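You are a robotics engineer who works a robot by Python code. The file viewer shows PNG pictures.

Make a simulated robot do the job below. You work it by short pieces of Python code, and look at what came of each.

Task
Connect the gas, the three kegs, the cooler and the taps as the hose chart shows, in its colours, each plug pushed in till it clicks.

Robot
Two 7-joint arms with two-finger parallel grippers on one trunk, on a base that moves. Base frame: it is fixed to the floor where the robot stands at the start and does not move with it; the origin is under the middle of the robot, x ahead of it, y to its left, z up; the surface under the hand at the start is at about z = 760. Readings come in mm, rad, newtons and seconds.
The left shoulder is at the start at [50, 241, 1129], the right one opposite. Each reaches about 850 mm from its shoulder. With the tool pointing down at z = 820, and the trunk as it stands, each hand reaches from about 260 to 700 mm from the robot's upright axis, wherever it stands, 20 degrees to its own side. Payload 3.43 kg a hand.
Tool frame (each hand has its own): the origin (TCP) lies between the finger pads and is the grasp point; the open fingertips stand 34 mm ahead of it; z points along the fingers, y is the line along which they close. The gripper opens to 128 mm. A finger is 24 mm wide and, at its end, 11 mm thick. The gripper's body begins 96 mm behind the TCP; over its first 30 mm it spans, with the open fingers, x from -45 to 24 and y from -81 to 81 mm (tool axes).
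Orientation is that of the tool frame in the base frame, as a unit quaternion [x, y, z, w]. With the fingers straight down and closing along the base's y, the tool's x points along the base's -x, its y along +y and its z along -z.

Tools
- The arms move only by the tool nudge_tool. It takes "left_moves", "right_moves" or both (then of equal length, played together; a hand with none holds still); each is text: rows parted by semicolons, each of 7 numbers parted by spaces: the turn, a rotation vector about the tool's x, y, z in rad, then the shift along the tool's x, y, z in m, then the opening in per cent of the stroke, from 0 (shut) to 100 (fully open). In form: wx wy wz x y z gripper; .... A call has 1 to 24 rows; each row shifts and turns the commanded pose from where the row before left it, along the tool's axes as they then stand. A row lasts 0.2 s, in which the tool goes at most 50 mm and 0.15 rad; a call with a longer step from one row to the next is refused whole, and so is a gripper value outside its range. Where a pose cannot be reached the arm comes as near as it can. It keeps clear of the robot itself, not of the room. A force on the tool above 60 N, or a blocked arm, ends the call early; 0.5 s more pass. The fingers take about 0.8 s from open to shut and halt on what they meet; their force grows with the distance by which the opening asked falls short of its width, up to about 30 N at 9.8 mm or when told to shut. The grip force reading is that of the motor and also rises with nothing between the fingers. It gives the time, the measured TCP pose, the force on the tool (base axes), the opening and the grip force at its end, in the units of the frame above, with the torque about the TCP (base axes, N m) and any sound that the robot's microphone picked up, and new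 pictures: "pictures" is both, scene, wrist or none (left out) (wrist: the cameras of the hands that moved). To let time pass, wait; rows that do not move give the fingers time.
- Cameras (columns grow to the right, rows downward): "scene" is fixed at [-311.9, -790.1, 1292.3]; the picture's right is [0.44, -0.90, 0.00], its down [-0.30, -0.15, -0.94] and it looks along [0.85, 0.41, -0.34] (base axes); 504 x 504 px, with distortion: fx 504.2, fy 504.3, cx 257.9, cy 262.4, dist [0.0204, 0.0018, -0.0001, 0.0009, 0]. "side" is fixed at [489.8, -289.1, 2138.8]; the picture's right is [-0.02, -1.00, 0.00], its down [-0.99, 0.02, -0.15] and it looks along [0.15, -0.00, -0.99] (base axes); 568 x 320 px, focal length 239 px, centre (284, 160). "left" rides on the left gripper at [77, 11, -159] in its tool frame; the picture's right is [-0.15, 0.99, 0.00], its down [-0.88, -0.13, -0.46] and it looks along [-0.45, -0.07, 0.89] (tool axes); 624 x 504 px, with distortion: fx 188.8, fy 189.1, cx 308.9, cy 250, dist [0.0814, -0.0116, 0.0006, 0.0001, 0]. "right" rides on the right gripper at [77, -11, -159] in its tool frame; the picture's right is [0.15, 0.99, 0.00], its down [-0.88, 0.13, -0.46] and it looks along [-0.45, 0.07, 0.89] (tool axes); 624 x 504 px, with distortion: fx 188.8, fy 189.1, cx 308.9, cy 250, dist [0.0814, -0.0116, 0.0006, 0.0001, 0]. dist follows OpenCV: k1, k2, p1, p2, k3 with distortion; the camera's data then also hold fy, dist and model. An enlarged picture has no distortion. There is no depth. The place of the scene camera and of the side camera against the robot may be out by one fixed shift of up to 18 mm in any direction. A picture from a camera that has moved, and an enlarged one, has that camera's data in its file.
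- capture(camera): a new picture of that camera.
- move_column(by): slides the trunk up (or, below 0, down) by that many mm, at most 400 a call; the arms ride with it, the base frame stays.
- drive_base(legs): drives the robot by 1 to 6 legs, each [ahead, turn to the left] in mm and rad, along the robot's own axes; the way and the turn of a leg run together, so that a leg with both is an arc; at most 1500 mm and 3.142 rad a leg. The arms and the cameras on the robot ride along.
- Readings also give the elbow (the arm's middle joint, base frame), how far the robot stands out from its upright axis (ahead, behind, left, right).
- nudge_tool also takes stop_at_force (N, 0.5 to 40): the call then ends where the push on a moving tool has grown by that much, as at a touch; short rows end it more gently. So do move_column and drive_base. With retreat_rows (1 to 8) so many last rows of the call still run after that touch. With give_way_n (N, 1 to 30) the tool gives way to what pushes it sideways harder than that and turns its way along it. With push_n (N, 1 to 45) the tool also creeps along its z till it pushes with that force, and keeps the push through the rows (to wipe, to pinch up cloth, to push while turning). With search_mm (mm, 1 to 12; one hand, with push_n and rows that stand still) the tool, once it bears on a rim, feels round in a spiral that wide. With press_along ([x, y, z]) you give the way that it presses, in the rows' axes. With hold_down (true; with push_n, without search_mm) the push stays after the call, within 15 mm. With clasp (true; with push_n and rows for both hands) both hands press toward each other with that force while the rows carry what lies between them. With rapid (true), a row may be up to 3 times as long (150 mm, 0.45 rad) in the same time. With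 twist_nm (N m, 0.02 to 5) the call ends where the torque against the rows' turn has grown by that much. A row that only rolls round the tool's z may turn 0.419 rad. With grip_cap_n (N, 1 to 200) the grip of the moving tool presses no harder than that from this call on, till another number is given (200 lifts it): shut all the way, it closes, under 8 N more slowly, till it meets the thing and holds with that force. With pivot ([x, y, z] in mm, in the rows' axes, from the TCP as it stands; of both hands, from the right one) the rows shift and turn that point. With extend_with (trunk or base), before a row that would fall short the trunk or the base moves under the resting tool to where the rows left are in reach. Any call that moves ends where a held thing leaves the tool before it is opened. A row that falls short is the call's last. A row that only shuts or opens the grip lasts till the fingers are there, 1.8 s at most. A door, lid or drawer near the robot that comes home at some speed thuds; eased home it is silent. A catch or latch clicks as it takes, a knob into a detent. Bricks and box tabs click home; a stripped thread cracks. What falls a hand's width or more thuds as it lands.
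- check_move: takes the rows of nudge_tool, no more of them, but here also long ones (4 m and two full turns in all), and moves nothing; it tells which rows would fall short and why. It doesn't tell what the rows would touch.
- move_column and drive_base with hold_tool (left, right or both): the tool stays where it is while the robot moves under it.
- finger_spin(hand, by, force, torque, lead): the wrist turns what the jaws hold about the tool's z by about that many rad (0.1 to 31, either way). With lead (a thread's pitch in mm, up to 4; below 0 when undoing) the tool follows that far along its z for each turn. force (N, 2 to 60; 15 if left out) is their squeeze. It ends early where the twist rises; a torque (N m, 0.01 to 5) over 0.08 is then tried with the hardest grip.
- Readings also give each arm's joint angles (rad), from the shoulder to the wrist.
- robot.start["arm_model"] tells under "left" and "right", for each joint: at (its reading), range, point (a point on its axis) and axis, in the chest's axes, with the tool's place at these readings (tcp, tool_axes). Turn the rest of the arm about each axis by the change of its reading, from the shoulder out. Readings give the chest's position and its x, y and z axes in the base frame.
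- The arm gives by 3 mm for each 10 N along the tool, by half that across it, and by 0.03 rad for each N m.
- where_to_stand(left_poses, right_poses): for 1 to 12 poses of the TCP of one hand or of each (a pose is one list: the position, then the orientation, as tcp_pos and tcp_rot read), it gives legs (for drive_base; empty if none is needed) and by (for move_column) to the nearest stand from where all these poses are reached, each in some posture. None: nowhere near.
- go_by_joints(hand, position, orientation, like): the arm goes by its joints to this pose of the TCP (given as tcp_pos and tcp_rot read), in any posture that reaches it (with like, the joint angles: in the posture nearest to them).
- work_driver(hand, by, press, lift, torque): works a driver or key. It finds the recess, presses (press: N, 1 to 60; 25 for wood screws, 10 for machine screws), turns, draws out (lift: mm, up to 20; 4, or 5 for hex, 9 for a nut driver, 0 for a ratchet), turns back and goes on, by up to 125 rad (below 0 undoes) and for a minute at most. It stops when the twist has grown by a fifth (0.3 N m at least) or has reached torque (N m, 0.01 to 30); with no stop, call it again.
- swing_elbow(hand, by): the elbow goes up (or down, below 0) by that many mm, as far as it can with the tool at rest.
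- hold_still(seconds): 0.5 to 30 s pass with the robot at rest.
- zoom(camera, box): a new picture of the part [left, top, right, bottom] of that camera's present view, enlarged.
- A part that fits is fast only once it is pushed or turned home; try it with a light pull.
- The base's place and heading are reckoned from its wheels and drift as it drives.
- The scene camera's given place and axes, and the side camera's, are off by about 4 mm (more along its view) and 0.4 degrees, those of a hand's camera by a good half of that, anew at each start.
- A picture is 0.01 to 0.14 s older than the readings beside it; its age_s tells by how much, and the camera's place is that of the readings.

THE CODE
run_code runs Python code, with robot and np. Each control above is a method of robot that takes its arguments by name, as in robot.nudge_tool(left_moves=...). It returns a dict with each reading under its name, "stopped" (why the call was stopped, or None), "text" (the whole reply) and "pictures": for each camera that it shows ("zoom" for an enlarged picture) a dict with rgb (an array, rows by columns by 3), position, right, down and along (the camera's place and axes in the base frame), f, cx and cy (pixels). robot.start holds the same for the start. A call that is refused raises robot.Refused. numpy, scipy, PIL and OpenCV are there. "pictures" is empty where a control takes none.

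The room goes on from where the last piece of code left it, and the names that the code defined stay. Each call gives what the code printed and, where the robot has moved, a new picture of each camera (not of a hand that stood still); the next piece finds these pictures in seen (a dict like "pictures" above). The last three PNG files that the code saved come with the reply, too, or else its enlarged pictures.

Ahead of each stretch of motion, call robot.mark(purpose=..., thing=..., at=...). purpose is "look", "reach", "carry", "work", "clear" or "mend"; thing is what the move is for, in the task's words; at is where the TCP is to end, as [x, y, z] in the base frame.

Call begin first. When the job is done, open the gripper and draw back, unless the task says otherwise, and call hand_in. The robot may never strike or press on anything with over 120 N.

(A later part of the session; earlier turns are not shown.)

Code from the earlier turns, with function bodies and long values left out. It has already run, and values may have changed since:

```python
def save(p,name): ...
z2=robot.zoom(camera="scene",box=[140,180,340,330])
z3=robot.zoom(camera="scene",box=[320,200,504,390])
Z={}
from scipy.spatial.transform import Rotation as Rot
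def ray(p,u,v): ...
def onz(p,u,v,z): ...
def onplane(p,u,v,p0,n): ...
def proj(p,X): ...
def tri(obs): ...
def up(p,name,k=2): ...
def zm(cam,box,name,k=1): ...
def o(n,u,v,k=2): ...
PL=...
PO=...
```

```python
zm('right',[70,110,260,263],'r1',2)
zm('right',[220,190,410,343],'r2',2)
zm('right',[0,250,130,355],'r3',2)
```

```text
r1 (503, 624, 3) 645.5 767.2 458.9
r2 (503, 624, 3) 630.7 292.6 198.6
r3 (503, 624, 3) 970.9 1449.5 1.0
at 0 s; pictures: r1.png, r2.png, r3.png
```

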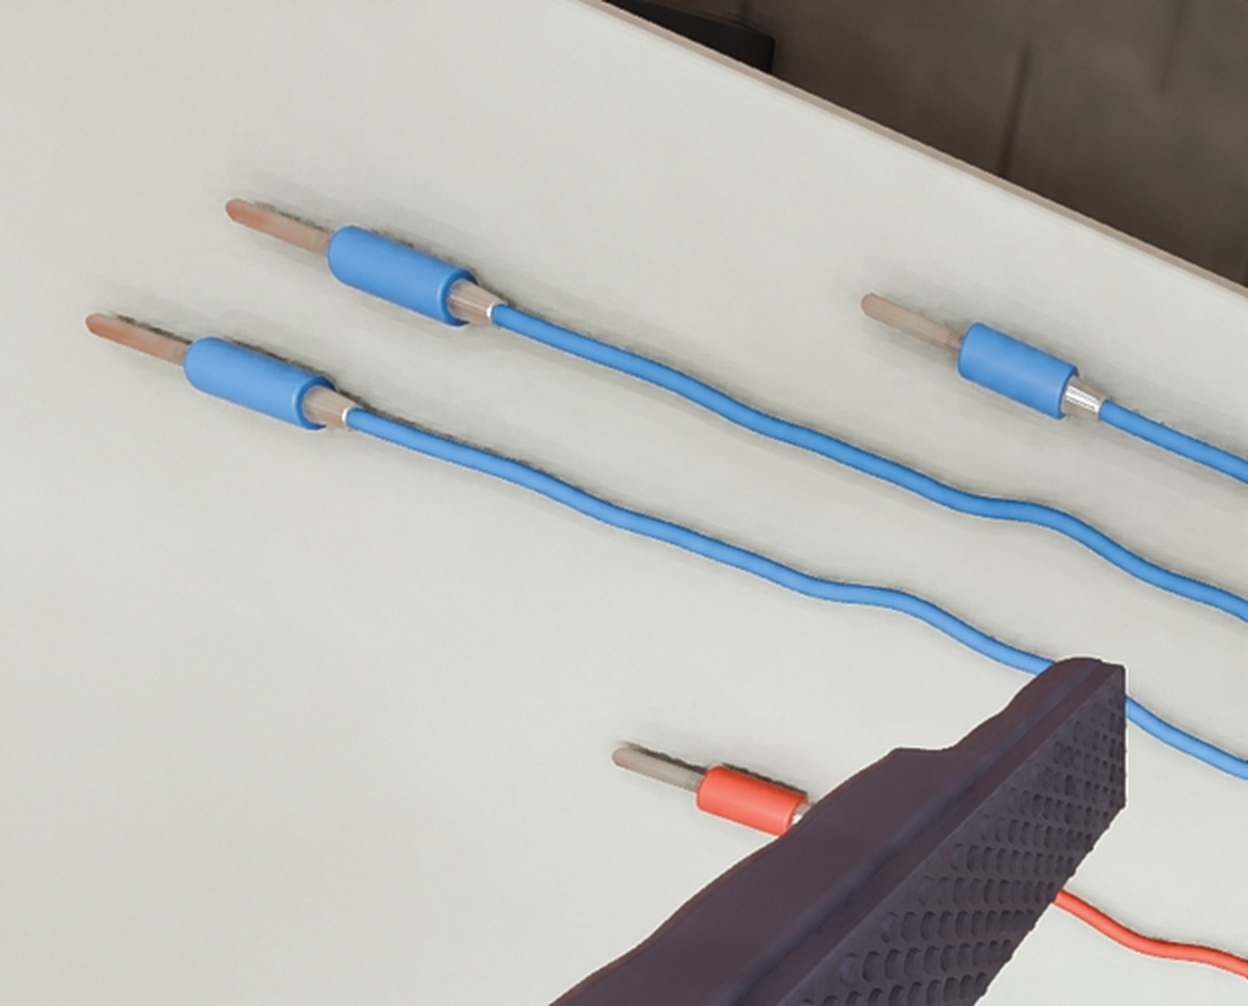

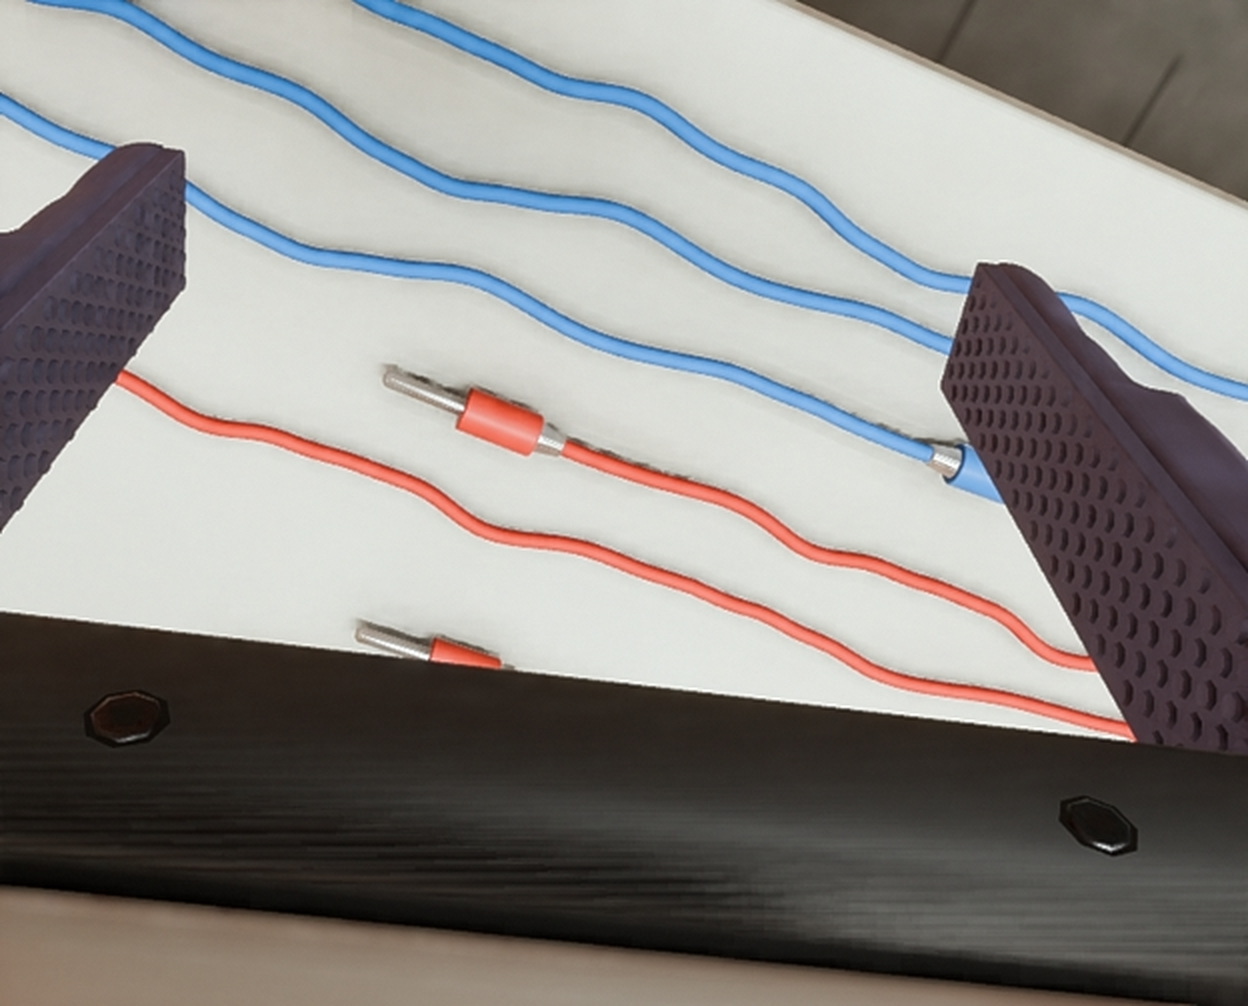

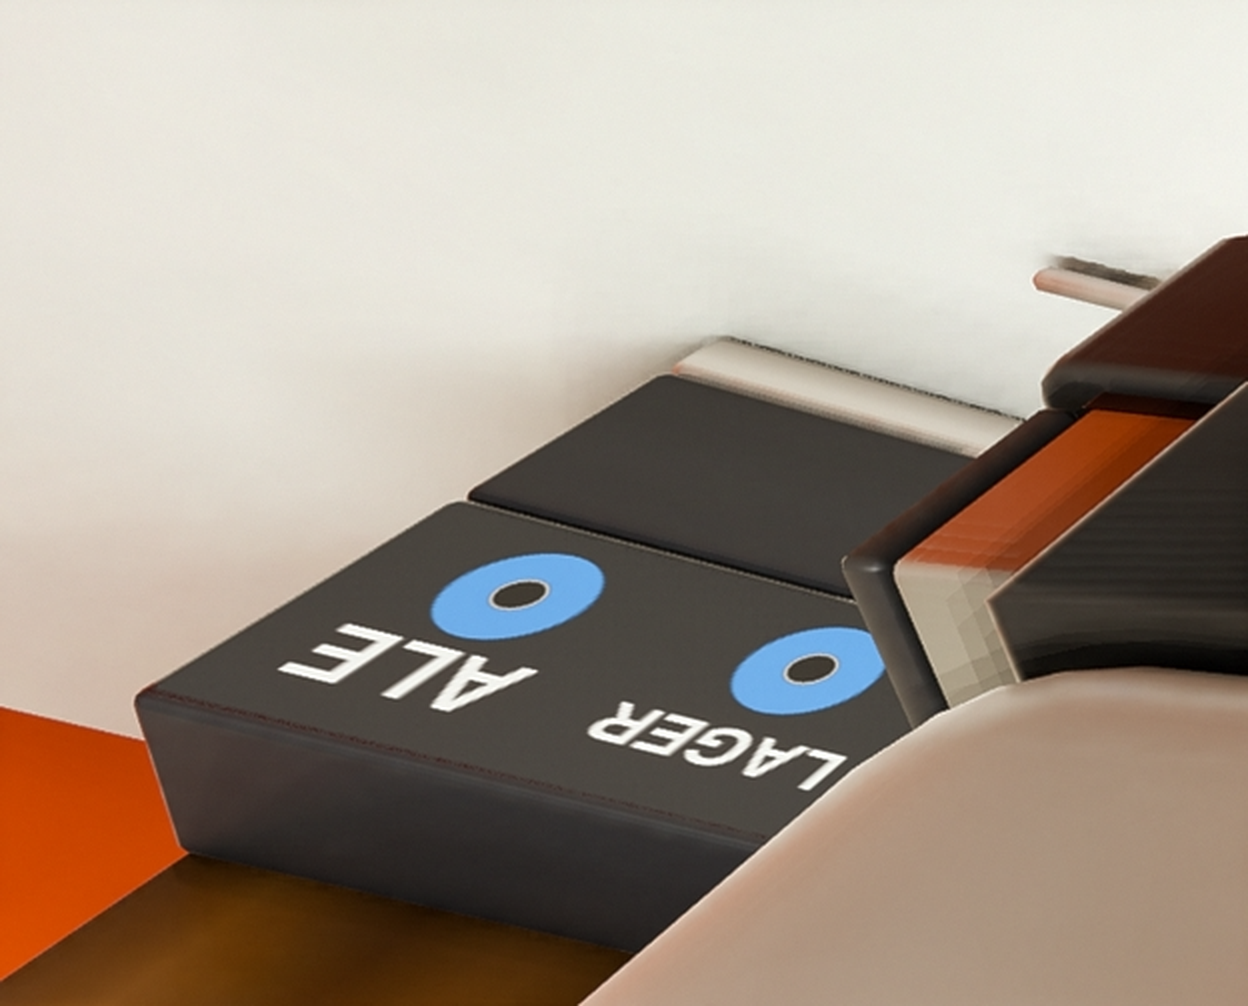

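```python
zm('left',[20,195,210,348],'l1',2)
zm('left',[210,170,400,323],'l2',2)
zm('right',[420,250,550,385],'r4',2)
```

```text
l1 (503, 624, 3) 642.9 916.2 182.3
l2 (503, 624, 3) 629.7 324.3 262.8
r4 (503, 624, 3) 744.2 -331.2 0.5
at 0 s; pictures: l1.png, l2.png, r4.png
```

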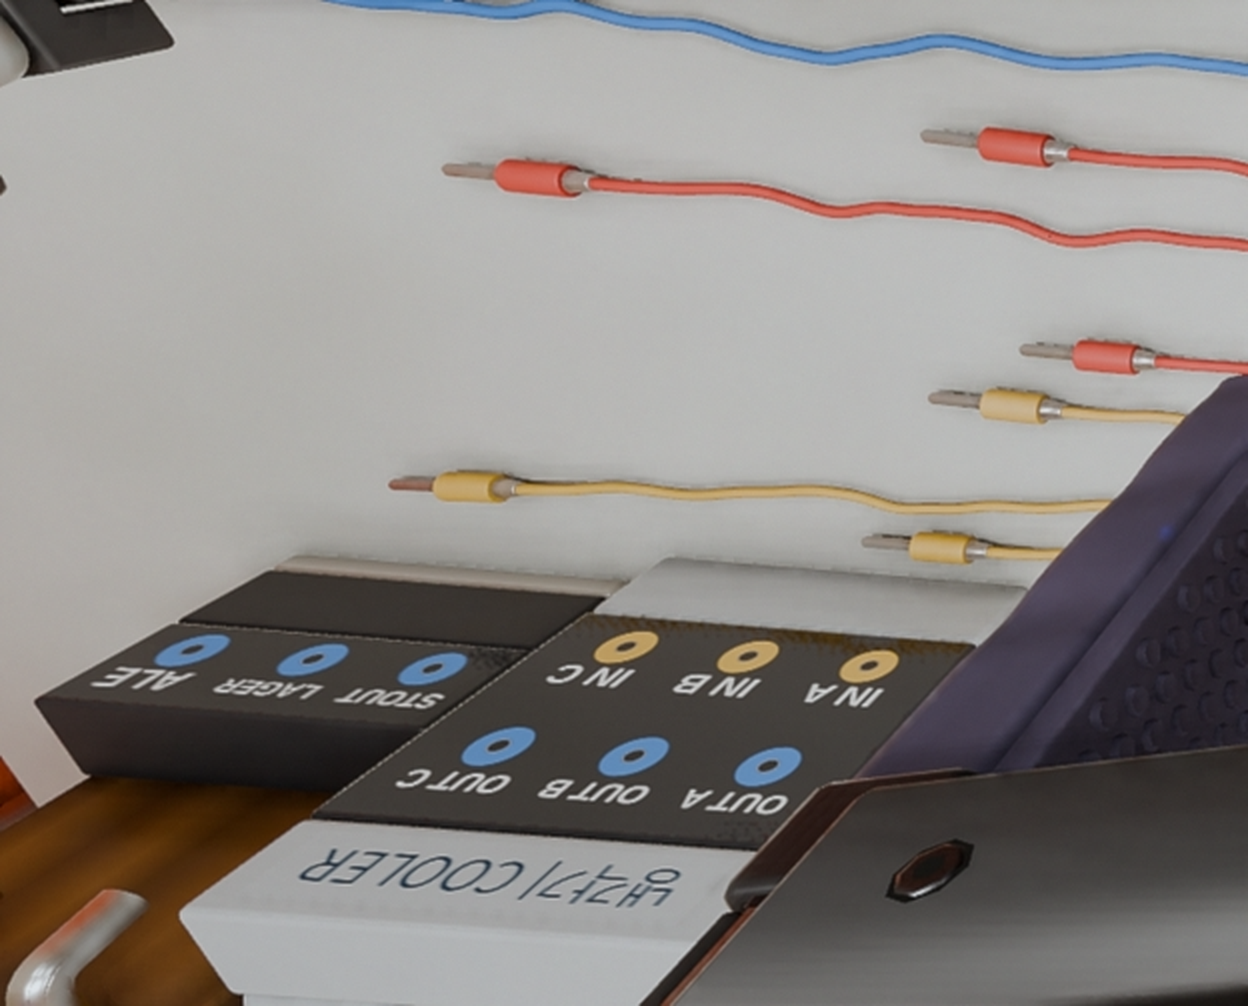

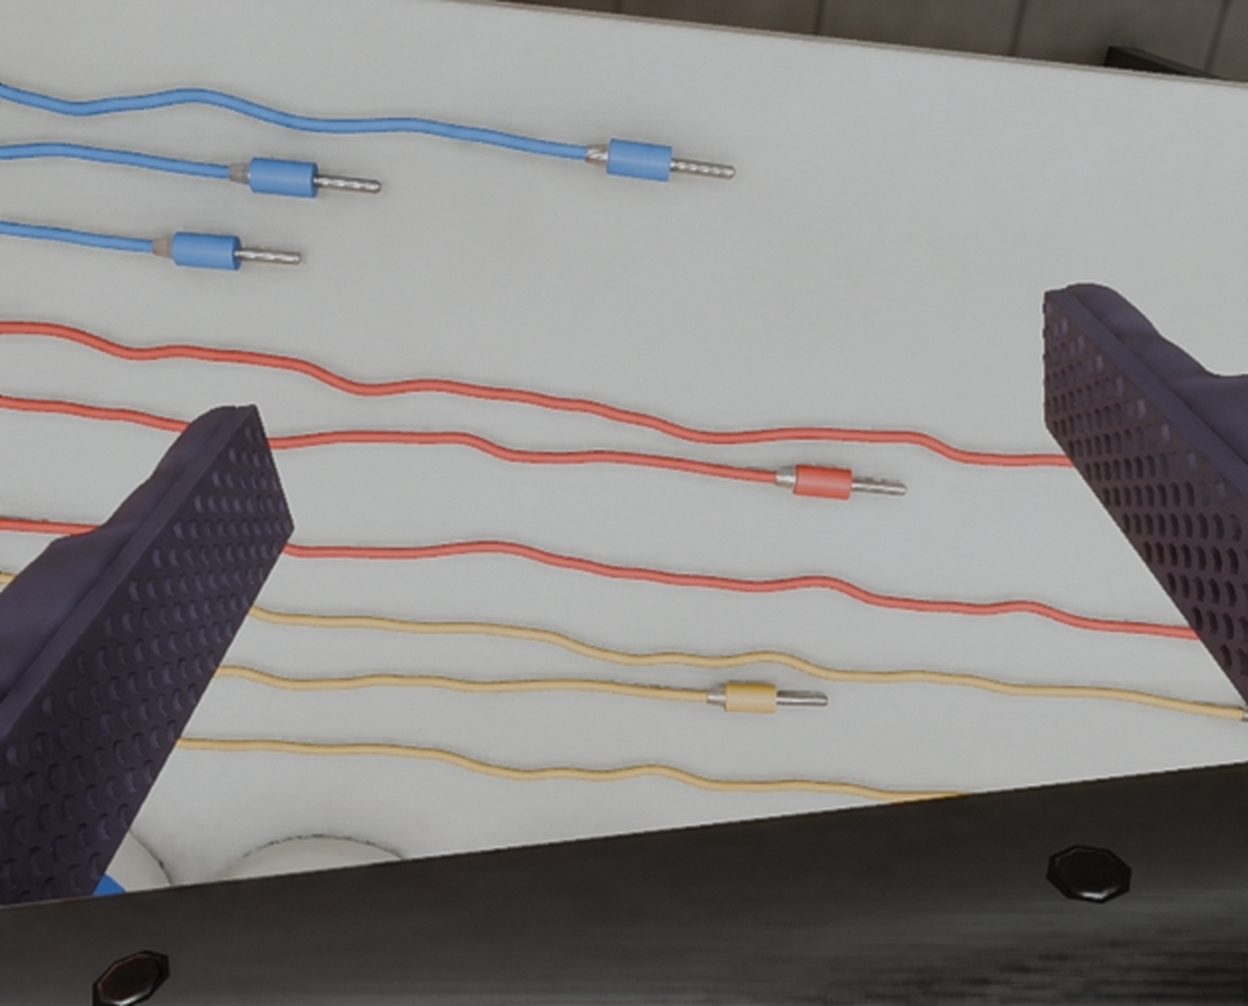

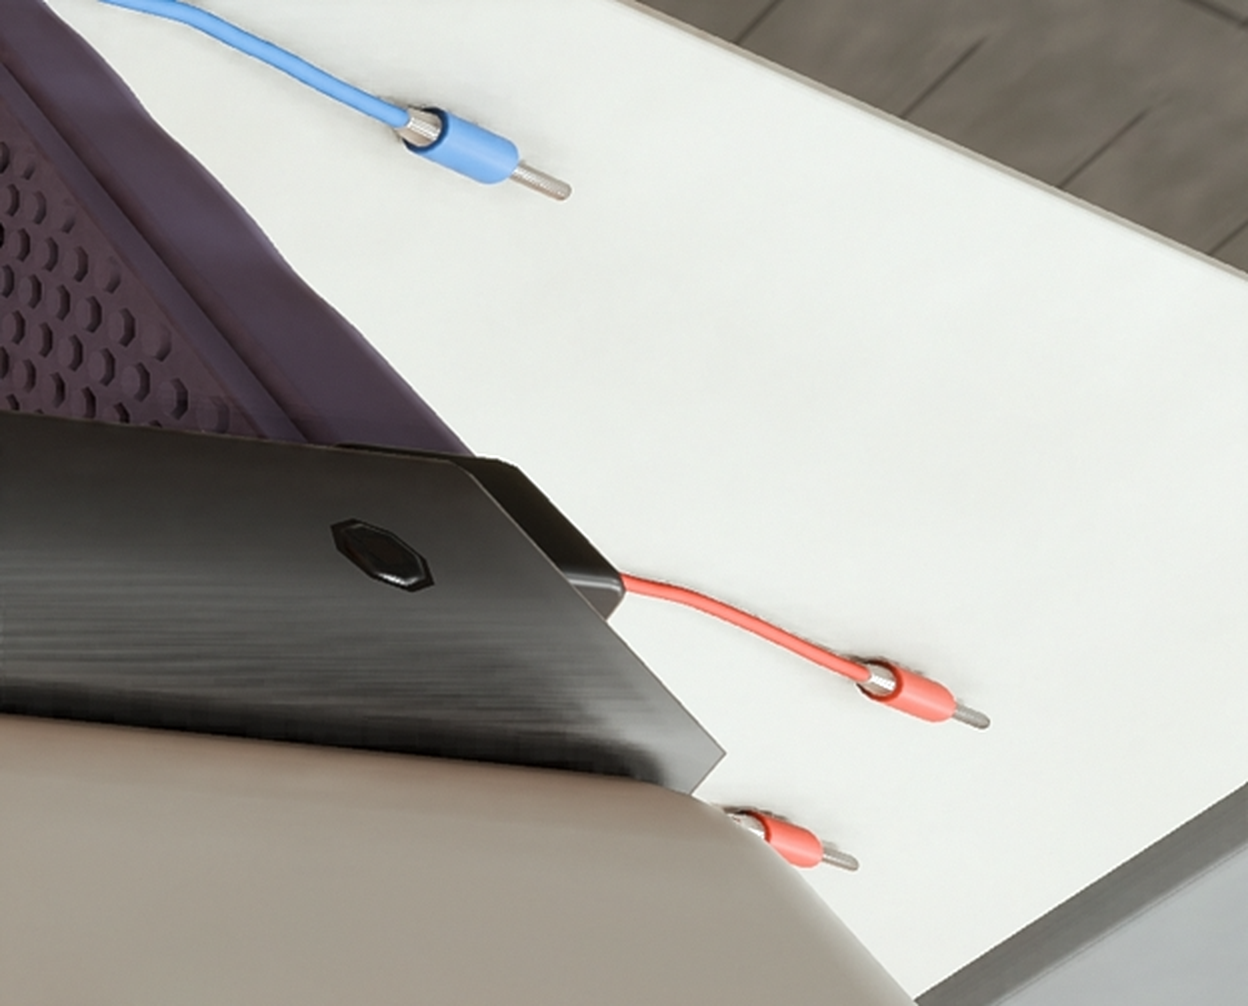

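```python
zm('scene',[120,150,280,310],'g1',2)
zm('scene',[0,0,170,170],'g2',2)
zm('side',[140,195,362,320],'g3',2)
```

```text
g1 (504, 504, 3) 1588.9 434.2 353.8
g2 (504, 504, 3) 1502.3 764.7 777.2
g3 (320, 568, 3) 612.2 368.4 -89.4
at 0 s; pictures: g1.png, g2.png, g3.png
```

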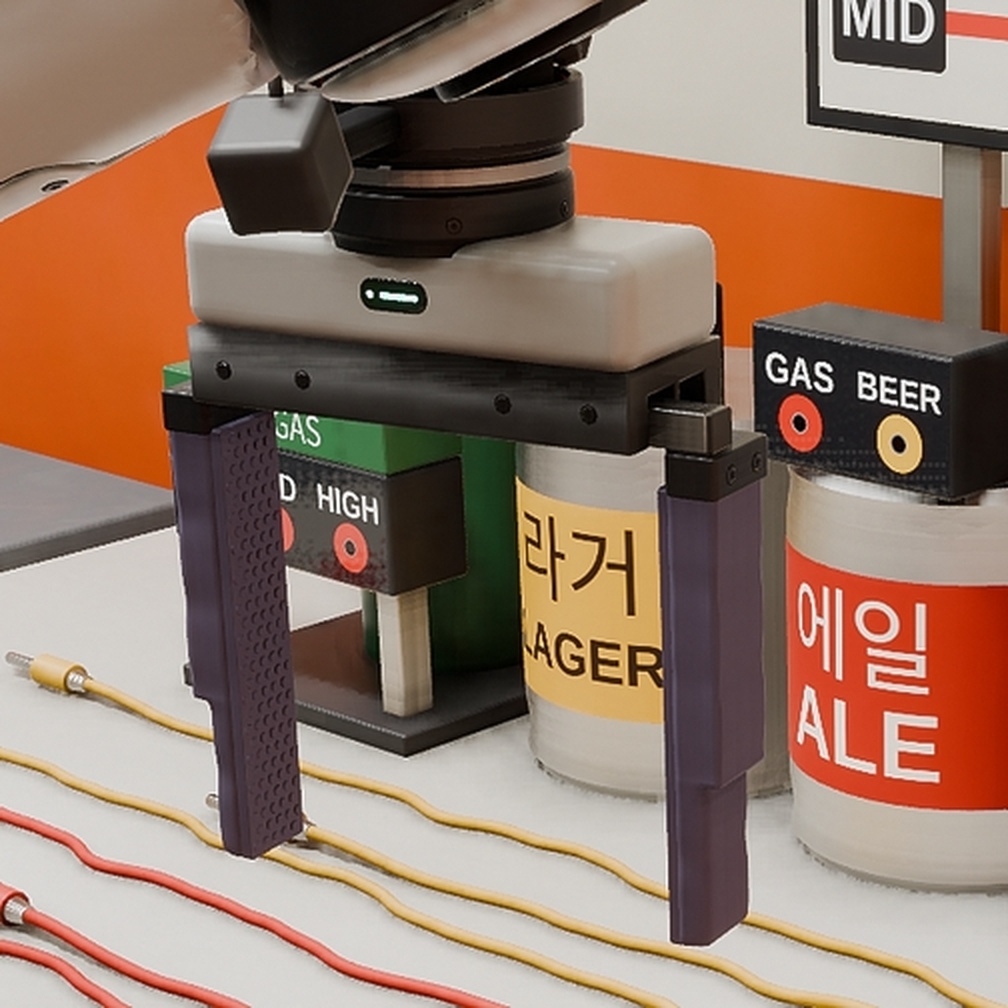

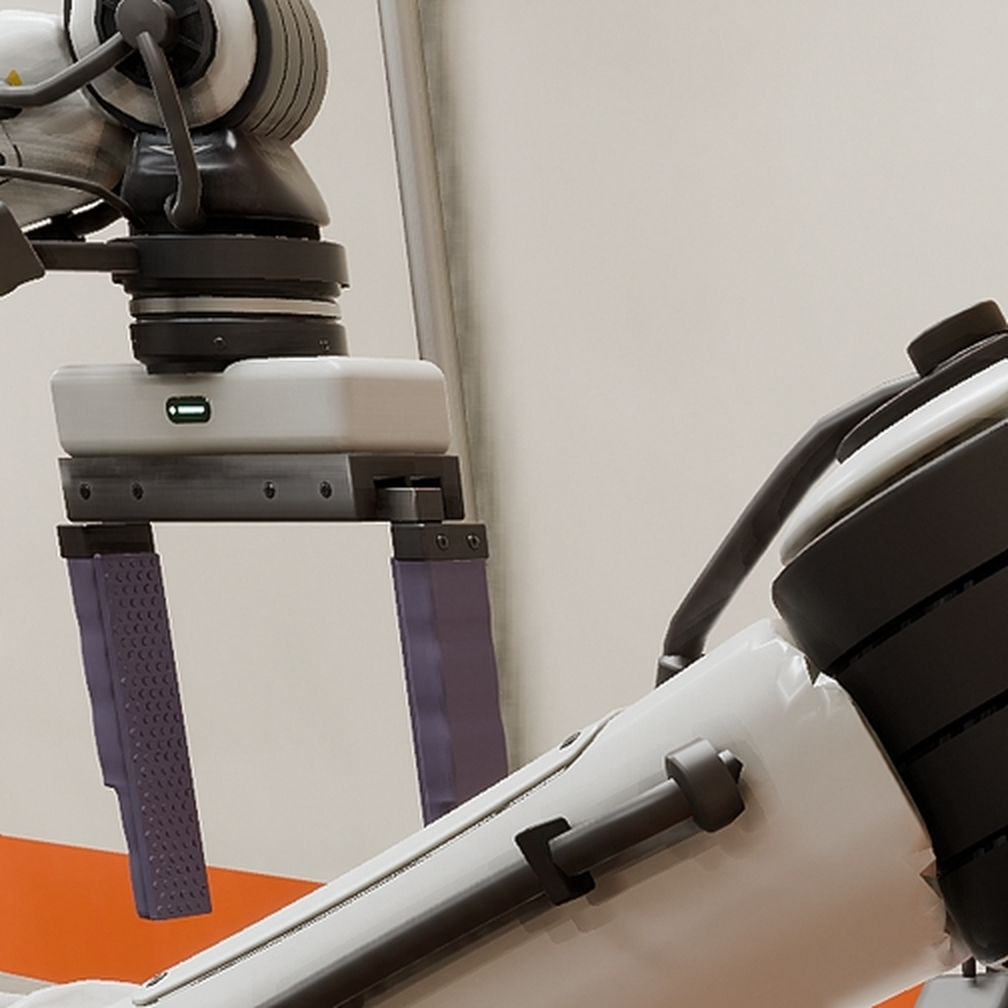

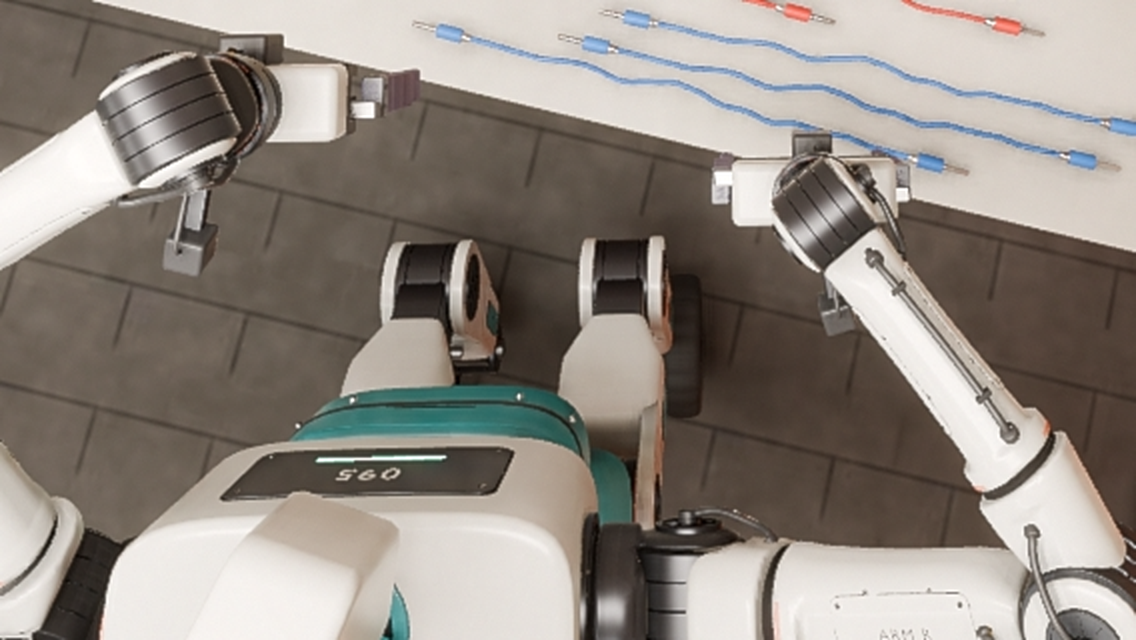

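```python
from scipy.optimize import least_squares
OB={k:list(v) for k,v in {**PL,**PO}.items()}
def add(k,*a): OB.setdefault(k,[]).append(o(*a))
for k,u,v in [('B2R',401,276),('B1R',258,383),('B3R',1019,370),('R2R',752,802)]: add(k,'r1',u,v)
add('R3R','r2',501,422); add('tA','r3',519,595); add('tL','r3',811,668)
for k,u,v in [('B3L',462,147),('R3L',907,694),('R1L',785,840)]: add(k,'r4',u,v)
for k,u,v in [('R2R',537,178),('R3R',1016,147),('R1R',1106,357),('Y3R',1014,406),('Y2R',471,487),('Y1R',941,548),('tA',192,650),('tL',313,660),('tS',433,668),('iC',626,647),('iB',748,657),('iA',869,666),('oC',498,747),('oB',633,756),('oA',768,766)]: add(k,'l1',u,v)
for k,u,v in [('B3L',640,161),('B2L',283,178),('B1L',206,251),('R2L',823,482),('Y2L',750,697)]: add(k,'l2',u,v)
add('Y2L','b1',786,354); add('tA','b6',850,457)
OB['gH'][1]=o('g1',350,548)
S=robot.start
def camof(p):
    for k,v in S['pictures'].items():
        if np.linalg.norm(np.array(v['position'])-p['position'])<3: return k
def TT(r,h): return np.array(r[h+'_tcp_pos'],float),Rot.from_quat(r[h+'_tcp_rot']).as_matrix()
FO=[('right',(1,-1),o('r1',1125,667)),('right',(-1,-1),o('r1',1125,806)),('right',(1,-1),o('r2',184,152)),('right',(-1,-1),o('r2',185,285)),('right',(1,1),o('r2',977,264)),('right',(-1,1),o('r2',940,388)),
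('left',(1,-1),o('l2',255,406)),('left',(-1,-1),o('l2',294,528)),('left',(1,1),o('l2',1044,293)),('left',(-1,1),o('l2',1044,424)),
('right',(1,1),o('g1',255,858)),('right',(-1,1),o('g1',302,830)),('right',(1,-1),o('g1',671,941)),('left',(1,1),o('g2',155,920)),('left',(-1,1),o('g2',211,913))]
names=list(OB); X0=np.array([tri(OB[k])[0] for k in names])
cams=['scene','side','left','right']
def corr(p,c):
    # c: shift (camera axes), rotation (camera axes)
    M=np.array([p['right'],p['down'],p['along']]).T
    U,_,Vt=np.linalg.svd(M); M=U@Vt
    M2=M@Rot.from_rotvec(c[3:6]).as_matrix()
    q=dict(p); q['position']=np.array(p['position'])+M@c[:3]; q['right'],q['down'],q['along']=M2.T
    return q
def res(x):
    C=dict(zip(cams,x[:24].reshape(4,6))); sh=x[24:27]; hw,zt,fz=x[27:30]; X=x[30:].reshape(-1,3); r=[]
    for k,Xi in zip(names,X):
        for p,u,v in OB[k]:
            r+=list((proj(corr(p,C[camof(p)]),Xi)-[u,v])/(1.0 if k in PL or k=='Y2L' else 0.6))
        if k[-1] in 'LR' and k[0] in 'YRB': r.append((Xi[2]-zt)/0.2)
    for h,(sx,sy),(p,u,v) in FO:
        t,R=TT(S,h); r+=list((proj(corr(p,C[camof(p)]),t+R@[sx*hw,sy*64,fz])-[u,v])/2.0)
    for c in ['scene','side']:
        p=S['pictures'][c]; M=np.array([p['right'],p['down'],p['along']])
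        r+=list((C[c][:3]-M@sh)/[3,3,5])+list(C[c][3:]/0.005)
    for c in ['left','right']: r+=list(C[c][:3]/2)+list(C[c][3:]/0.003)
    r+=list(sh/9)+[(fz-34)/1.0]
    return np.array(r)
x0=np.r_[np.zeros(27),12,765,34,X0.ravel()]
sol=least_squares(res,x0,x_scale='jac'); x=sol.x
print('rms',np.sqrt(np.mean(sol.fun**2)),np.abs(sol.fun).max())
CC=dict(zip(cams,x[:24].reshape(4,6)))
for c in cams: print(c,CC[c][:3],np.degrees(CC[c][3:]))
print(x[24:30])
PT=dict(zip(names,x[30:].reshape(-1,3)))
d=PT['oA']+PT['iA']-PT['oC']-PT['iC']; YAW=np.arctan2(-d[0],d[1]); print('yaw',np.degrees(YAW))
RT=Rot.from_euler('z',YAW).as_matrix()
for k in names: print(k,PT[k],RT.T@PT[k])
```

```text
rms 0.3434956687462493 1.0421507234743217
scene [-2.263 -2.694 13.365] [ 0.086 -0.207  0.284]
side [-5.304 -6.641  4.128] [-0.012  0.129 -0.017]
left [ 0.625 -0.365 -0.383] [-0.009 -0.064  0.091]
right [0.211 0.587 0.073] [-0.055 -0.043  0.063]
[  7.61    5.716  -1.531  11.383 767.468  34.074]
yaw -14.227465188720887
Y1L [889.609 268.569 767.47 ] [796.316 478.972 767.47 ]
Y3L [827.655 341.991 767.471] [718.217 534.916 767.471]
R1L [773.257 327.842 767.489] [668.965 507.832 767.489]
R3L [682.585 323.251 767.453] [582.203 481.096 767.453]
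R2L [643.968  97.348 767.476] [600.29  252.632 767.476]
B3L [471.775  29.22  767.439] [450.123 144.273 767.439]
B2L [ 455.706 -131.403  767.506] [474.024 -15.373 767.506]
B1L [ 482.97  -176.709  767.471] [511.587 -52.588 767.471]
Y1R [ 695.141 -492.694  767.467] [ 794.91  -306.736  767.467]
Y3R [ 617.252 -415.25   767.443] [ 700.377 -250.81   767.443]
R1R [ 596.944 -356.293  767.464] [ 666.201 -198.652  767.464]
R3R [ 486.661 -354.002  767.461] [ 558.738 -223.536  767.461]
R2R [ 467.481 -584.497  767.475] [ 596.796 -451.675  767.475]
B3R [ 322.653 -494.021  767.47 ] [ 434.173 -399.569  767.47 ]
Y2R [ 621.133 -723.403  767.453] [ 779.874 -548.558  767.453]
B2R [ 322.861 -658.967  767.47 ] [ 474.914 -559.405  767.47 ]
B1R [ 357.157 -705.721  767.48 ] [ 519.649 -596.296  767.48 ]
aleG [ 842.78  -184.572  958.607] [862.293  28.221 958.607]
aleB [ 828.712 -237.495  958.681] [861.663 -26.536 958.681]
stG [ 784.918 -353.116  958.877] [ 847.628 -149.374  958.877]
stB [ 771.725 -405.573  958.892] [ 847.733 -203.465  958.892]
oA [ 720.477 -501.255  903.723] [ 821.573 -308.807  903.723]
oB [ 705.637 -559.308  903.802] [ 821.456 -368.727  903.802]
oC [ 691.071 -617.452  903.72 ] [ 821.627 -428.668  903.72 ]
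iA [ 720.353 -501.123  833.973] [ 821.42  -308.71   833.973]
iB [ 705.667 -559.095  833.959] [ 821.433 -368.512  833.959]
iC [ 690.885 -617.125  833.996] [ 821.366 -428.396  833.996]
tS [ 686.331 -715.904  838.684] [ 841.229 -525.265  838.684]
tL [ 671.828 -772.074  838.817] [ 840.976 -583.276  838.817]
gH [887.529  79.706 858.358] [840.716 295.391 858.358]
tA [ 657.454 -827.702  839.133] [ 840.714 -640.731  839.133]
Y2L [770.163  46.426 767.466] [735.13  234.287 767.466]
at 0 s; pictures: none, as the robot has not moved
```

```python
def C(n): 
    p=Z[n]; return corr(p,CC[camof(p)])
def oc(n,u,v): return (C(n),u/2,v/2)
def T(X): return RT.T@np.array(X)
def B(U): return RT@np.array(U,float)
for nm,ob,z in [('gL',oc('b1',446,17),858.4),('gM',oc('b1',560,42),858.4),('gH',oc('b1',672,69),858.4),('gL',oc('b5',187,391),858.4),('gM',oc('b5',290,415),858.4),('laG',oc('b5',546,378),958.7),('laB',oc('b5',657,404),958.7)]:
    print(nm,T(onz(*ob,z)))
print('plug')
for nm,ob in [('tip',oc('r2',383,377)),('front',oc('r2',463,408)),('back',oc('r2',540,436)),('cone',oc('r2',565,445)),('side1',oc('r2',510,401)),('side2',oc('r2',492,443))]:
    print(nm,T(onz(*ob,767.5)))
for nm,ob in [('tip',oc('l2',736,172)),('front',oc('l2',670,164)),('back',oc('l2',609,157)),('cone',oc('l2',586,154)),('side1',oc('l2',642,143)),('side2',oc('l2',639,179))]:
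    print(nm,T(onz(*ob,767.5)))
print('cooler bottom right',T(tri([oc('a3',524,124),oc('b3',740,208),oc('l1',668,558)])[0]))
print('cooler bottom left',T(tri([oc('a2',709,82),oc('b3',345,118)])[0]))
print('cooler top right',T(tri([oc('l1',181,915),oc('b6',655,383)])[0]))
print('cooler top left',T(onz(*oc('b6',304,297),990)))
print('tapbox top left',T(tri([oc('c3',186,230),oc('b6',640,393)])[0]))
print('tapbox top right',T(tri([oc('r3',136,702),oc('l1',36,701),oc('b6',928,458)])[0]))
print('tapbox top right back',T(tri([oc('r3',186,852),oc('l1',87,777),oc('b6',938,381)])[0]))
print('tapbox bottom left',T(tri([oc('c3',108,850),oc('l1',625,580)])[0]))
z3p=corr(z3['pictures']['zoom'],CC['scene'])
print('faucet S',T(tri([(z3p,375,150),oc('b6',747,372)])[0]))
print('faucet L',T(tri([(z3p,456,166),oc('b6',848,395)])[0]))
print('gas top right',T(tri([oc('b5',414,418),oc('g1',386,402)])[0]))
print('gas bottom right',T(tri([oc('b5',455,459),oc('g1',390,592)])[0]))
for zz in [900,915,930]: print('gas top left',T(onz(*oc('b5',87,337),zz)),T(onz(*oc('b5',414,418),zz)))
print('gas plate',T(tri([oc('b1',787,137),oc('g1',407,753)])[0]),T(onz(*oc('b1',453,61),760)))
print('ale block top',T(tri([oc('b5',1064,470),oc('c1',340,265)])[0]),T(tri([oc('b5',836,420),oc('c1',37,208)])[0]))
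print('stout block top',T(tri([oc('b6',245,238),oc('c1',888,383)])[0]),T(tri([oc('b6',56,196),oc('c1',524,317)])[0]))
print('keg base fronts',T(onz(*oc('b5',690,500),759)),T(onz(*oc('b5',990,570),759)),T(onz(*oc('b6',130,300),759)))
print('table',[T(onz(*oc('s1' if False else 'g3',u,v),759)) for u,v in [(100,2),(1130,250)]])
s1=corr(Z['s1.png'],CC['side'])
print([T(onz(s1,u,v,759)) for u,v in [(38,206),(481,314),(508,127),(93,34)]])
print('chest',[onz(*oc('g3',370,440),z) for z in (1100,1200)],[onz(*oc('g3',450,387),z) for z in (750,850,950)],[onz(*oc('g3',620,237),z) for z in (300,400,500)])
```

```text
gL [840.467 403.567 858.4  ]
gM [840.959 349.024 858.4  ]
gH [840.321 295.258 858.4  ]
gL [840.971 403.775 858.4  ]
gM [840.744 349.101 858.4  ]
laG [862.912 197.22  958.7  ]
laB [862.558 143.088 958.7  ]
plug
tip [ 557.477 -267.35   767.5  ]
front [ 558.215 -237.587  767.5  ]
back [ 558.249 -208.495  767.5  ]
cone [ 558.226 -198.918  767.5  ]
side1 [ 549.285 -223.357  767.5  ]
side2 [ 567.471 -223.217  767.5  ]
tip [451.128 188.28  767.5  ]
front [450.59  158.213 767.5  ]
back [450.267 130.584 767.5  ]
cone [449.989 120.189 767.5  ]
side1 [442.69  144.757 767.5  ]
side2 [458.617 144.947 767.5  ]
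cooler bottom right [ 824.048 -467.574  759.935]
cooler bottom left [ 822.95  -271.541  760.822]
cooler top right [ 823.344 -468.278  996.573]
cooler top left [ 826.766 -271.095  990.   ]
tapbox top left [ 842.213 -494.985  877.408]
tapbox top right [ 842.968 -671.616  877.617]
tapbox top right back [ 890.664 -670.653  878.002]
tapbox bottom left [ 841.552 -495.027  760.004]
faucet S [ 846.086 -526.539  973.658]
faucet L [ 845.574 -583.477  974.528]
gas top right [836.    259.698 936.036]
gas bottom right [840.465 266.947 842.221]
gas top left [846.93  441.629 900.   ] [843.799 272.778 900.   ]
gas top left [843.345 434.41  915.   ] [840.252 267.609 915.   ]
gas top left [839.76  427.191 930.   ] [836.705 262.44  930.   ]
gas plate [841.73  264.576 761.56 ] [841.734 436.736 760.   ]
ale block top [863.918 -53.438 996.955] [863.339  52.659 997.006]
stout block top [ 849.611 -230.503  997.819] [ 849.717 -122.998  996.716]
keg base fronts [866.773 161.965 759.   ] [866.001  -7.144 759.   ] [ 853.596 -181.483  759.   ]
table [array([393.86 , 533.451, 759.   ]), array([ 393.09 , -629.782,  759.   ])]
[array([399.159, 674.129, 759.   ]), array([ 393.568, -921.72 ,  759.   ]), array([1068.831, -920.441,  759.   ]), array([1068.904,  676.147,  759.   ])]
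chest [array([ 160.128,   11.656, 1100.   ]), array([ 192.661,  -16.884, 1200.   ])] [array([ 97.917,  27.379, 750.   ]), array([126.722,   4.913, 850.   ]), array([155.528, -17.553, 950.   ])] [array([ 168.214, -113.355,  300.   ]), array([ 186.129, -122.647,  400.   ]), array([ 204.044, -131.939,  500.   ])]
at 0 s; pictures: none, as the robot has not moved
```

```python
zm('right',[330,0,624,237],'k1',2)
zm('left',[170,0,400,186],'k2',2)
zm('scene',[0,290,214,504],'k3',2)
```

```text
k1 (503, 624, 3) 438.3 -36.0 530.2
k2 (503, 624, 3) 531.1 374.0 654.1
k3 (504, 504, 3) 1192.8 607.6 -65.1
at 0 s; pictures: k1.png, k2.png, k3.png
```

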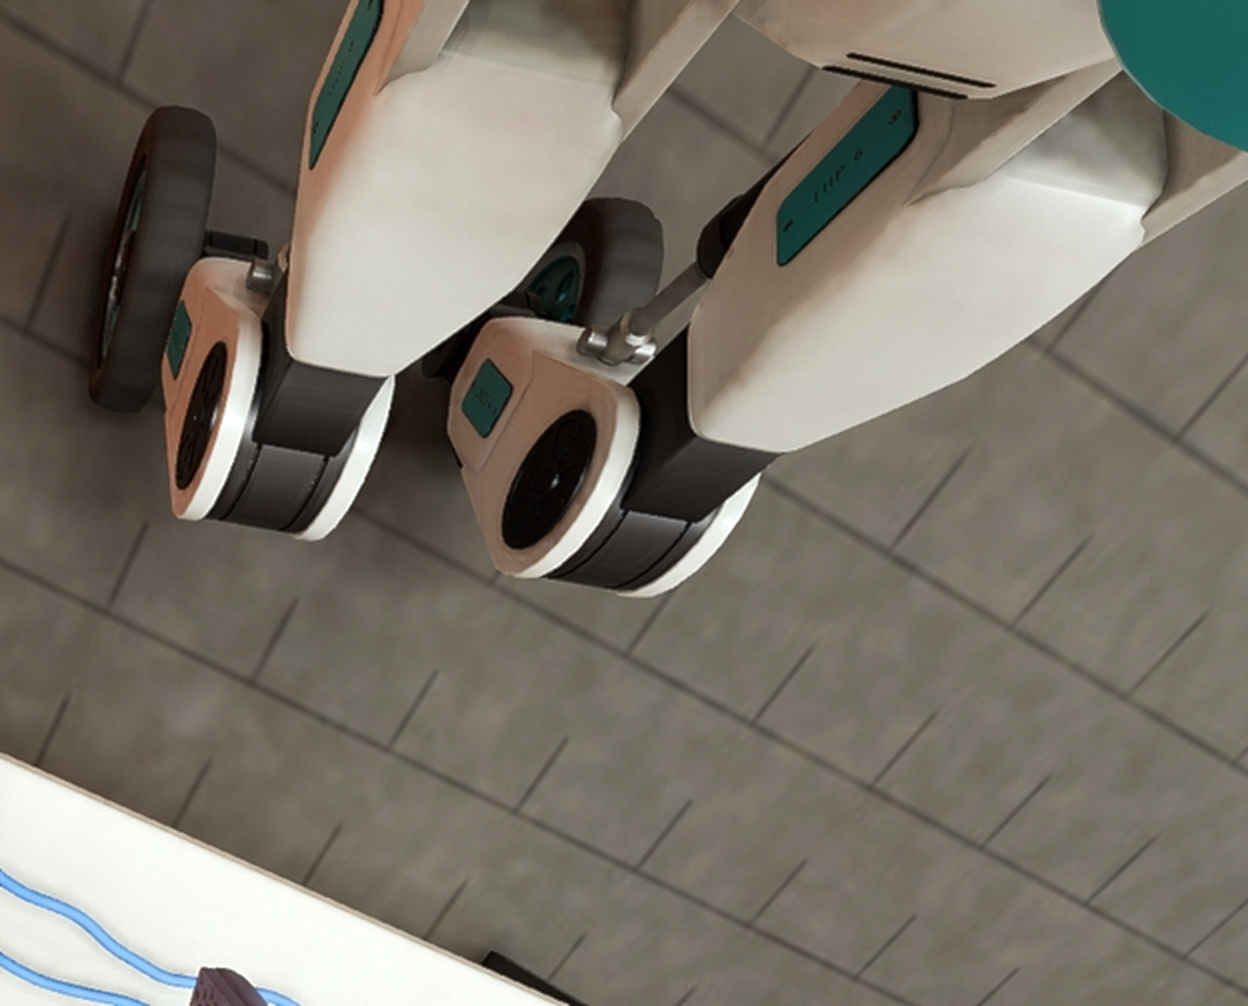

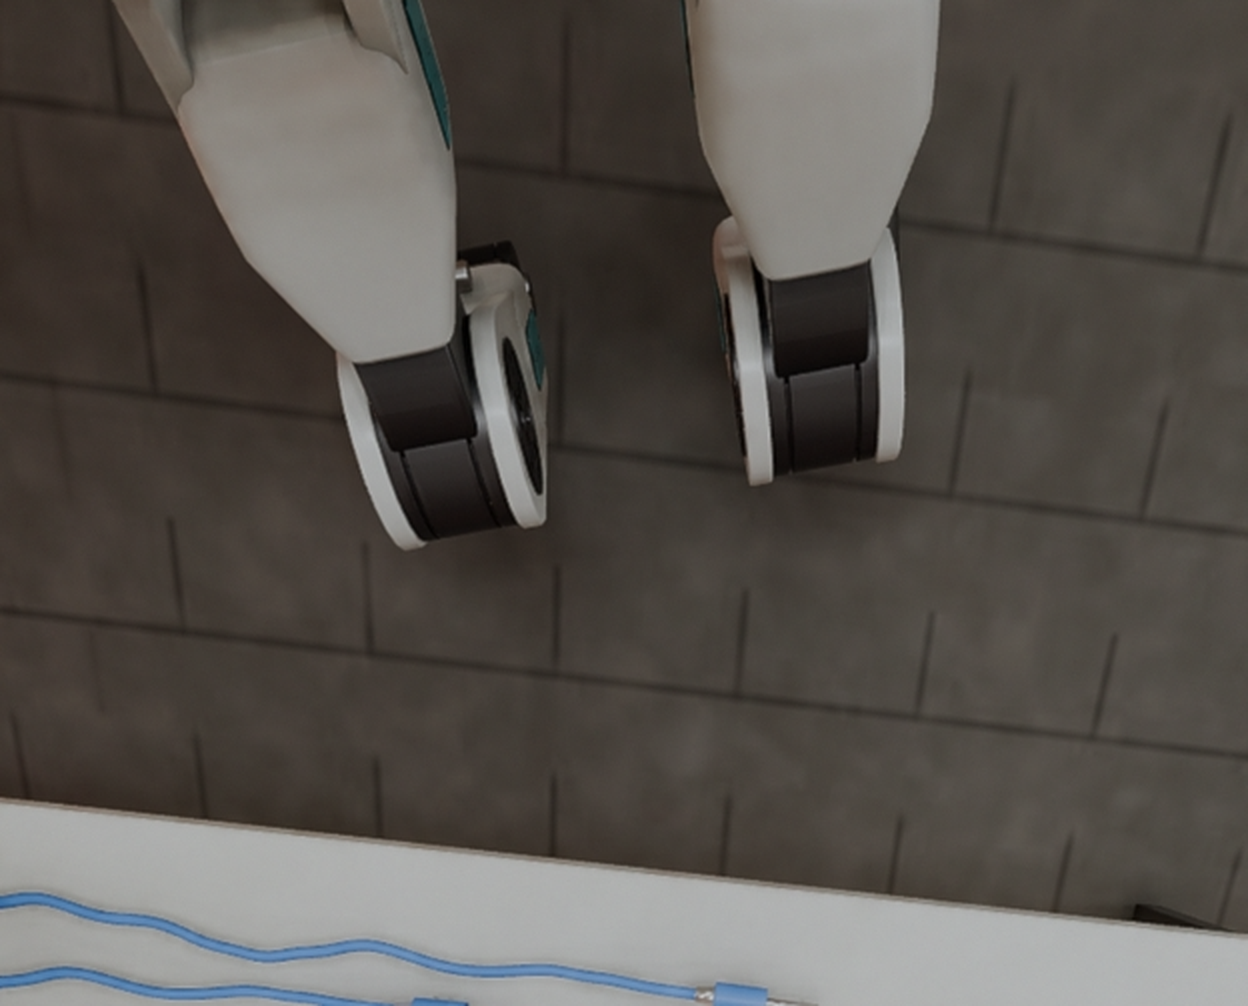

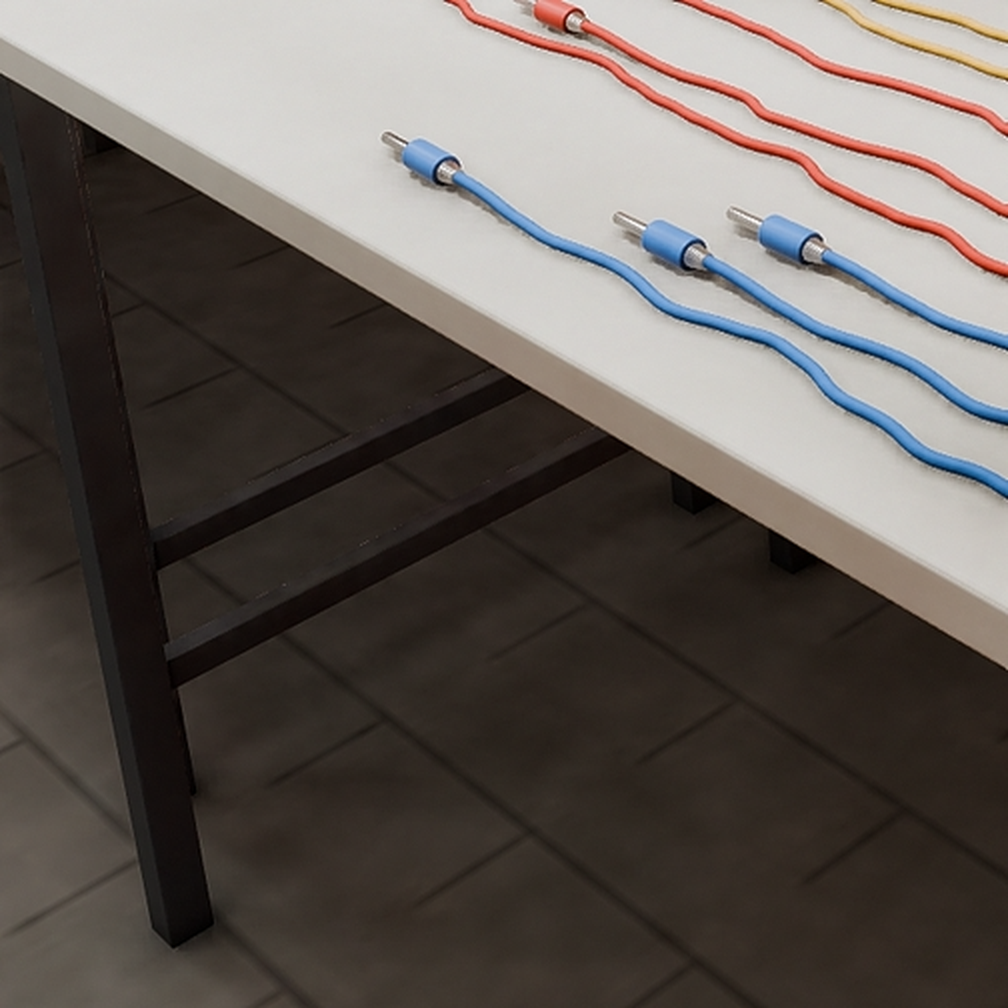

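```python
print('knee',tri([oc('k1',325,455),oc('k2',470,440),oc('g3',597,280)]))
for uv in [(1100,10),(1125,75),(1180,120),(1245,148)]:
    o_,d_=ray(*oc('k1',*uv)); print(uv,[ (o_+d_*(y-o_[1])/d_[1]).round() for y in (-100,-50,0,50)])
for uv in [(335,400),(520,387),(580,420)]:
    print(uv,[onz(*oc('g3',*uv),z).round() for z in (700,800,900,1000)])
AM=S['arm_model']
def rodr(a,t):
    K=np.array([[0,-a[2],a[1]],[a[2],0,-a[0]],[-a[1],a[0],0]]); return np.eye(3)+np.sin(t)*K+(1-np.cos(t))*K@K
ARM={}
for h in AM:
    m=AM[h]; ax=np.array(m['axis']); ax/=np.linalg.norm(ax,axis=1)[:,None]
    R0=np.array(m['tool_axes']).T; U,_,Vt=np.linalg.svd(R0)
    ARM[h]=dict(at=np.array(m['at']),pt=np.array(m['point']),ax=ax,tcp=np.array(m['tcp']),R=U@Vt,lim=np.array(m['range']))
def fk(h,q):
    m=ARM[h]; R=np.eye(3); t=np.zeros(3); P=[];A=[]
    for i in range(7):
        P.append(R@m['pt'][i]+t); A.append(R@m['ax'][i])
        Ri=rodr(m['ax'][i],q[i]-m['at'][i]); t=t+R@(m['pt'][i]-Ri@m['pt'][i]); R=R@Ri
    return R@m['tcp']+t,R@m['R'],np.array(P),np.array(A)
for h in ARM:
    P=ARM[h]['pt']; print(h,np.linalg.norm(P[3]-P[1]),np.linalg.norm(P[5]-P[3]))
    q=ARM[h]['at'].copy(); q[3]=0.035; print(np.linalg.norm(fk(h,q)[2][5]-P[1])); q[3]=2.51; print(np.linalg.norm(fk(h,q)[2][5]-P[1]))
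def ik(h,p,R,q0,it=60,mid=0.0):
    m=ARM[h]; q=np.array(q0,float); lo,hi=m['lim'].T; lo=lo+0.03; hi=hi-0.03
    for i in range(it):
        t,Rt,P,A=fk(h,q); e=np.r_[(p-t)/300,Rot.from_matrix(R@Rt.T).as_rotvec()]
        if np.linalg.norm(e)<2e-4 and (i>5 or not mid): break
        J=np.vstack([np.cross(A,t-P).T/300,A.T]); W=np.ones(7)
        for _ in range(3):
            Jw=J*W; Ji=Jw.T@np.linalg.inv(Jw@Jw.T+1e-3*np.eye(6)); dq=Ji@e
            if mid and i<it-10:
                g=-((q-(lo+hi)/2)/((hi-lo)/2))**5; dq=dq+mid*W*((np.eye(7)-Ji@Jw)@g)
            bad=((q+dq<lo)|(q+dq>hi))&(W>0)&((q<=lo+1e-6)|(q>=hi-1e-6))
            if not bad.any(): break
            W[bad]=0
        n=np.abs(dq).max(); q=np.clip(q+dq*min(1,0.3/max(n,1e-9)),lo,hi)
    t,Rt,P,A=fk(h,q)
    return q,np.linalg.norm(p-t),np.linalg.norm(Rot.from_matrix(R@Rt.T).as_rotvec())
# tool orientation in the table frame: pin heading psi (deg), tilt th (deg), roll about the pin (deg)
def Rtool(psi,th,roll=0):
    th=np.radians(th); z=np.array([np.sin(th),0,-np.cos(th)]); y=np.array([0,1.,0]); xx=np.cross(y,z)
    return Rot.from_euler('z',psi,degrees=True).as_matrix()@Rot.from_euler('x',roll,degrees=True).as_matrix()@np.array([xx,y,z]).T
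print(Rtool(0,0))
```

```text
knee (array([ 143.04 , -102.815,  453.557]), [3.1331757446782973, 2.8715808345404086, 5.743344793197789])
(1100, 10) [array([ 108., -100.,  862.]), array([ 76., -50., 804.]), array([ 43.,   0., 746.]), array([ 11.,  50., 688.])]
(1125, 75) [array([ 125., -100.,  878.]), array([ 96., -50., 823.]), array([ 67.,   0., 768.]), array([ 38.,  50., 712.])]
(1180, 120) [array([ 140., -100.,  897.]), array([113., -50., 845.]), array([ 87.,   0., 794.]), array([ 61.,  50., 742.])]
(1245, 148) [array([ 150., -100.,  914.]), array([126., -50., 866.]), array([102.,   0., 818.]), array([ 78.,  50., 769.])]
(335, 400) [array([ 72., 166., 700.]), array([102., 134., 800.]), array([132., 103., 900.]), array([ 161.,   72., 1000.])]
(520, 387) [array([ 82., -39., 700.]), array([111., -56., 800.]), array([140., -73., 900.]), array([ 169.,  -90., 1000.])]
(580, 420) [array([  46., -105.,  700.]), array([  78., -118.,  800.]), array([ 109., -130.,  900.]), array([ 140., -143., 1000.])]
left 310.63344958326684 300.6370901934756
610.5677990160976
227.63577329874016
right 310.57045899441243 300.6298887336387
610.4901906125657
227.75226143122003
[[-1.  0.  0.]
 [ 0.  1.  0.]
 [ 0.  0. -1.]]
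at 0 s; pictures: none, as the robot has not moved
```

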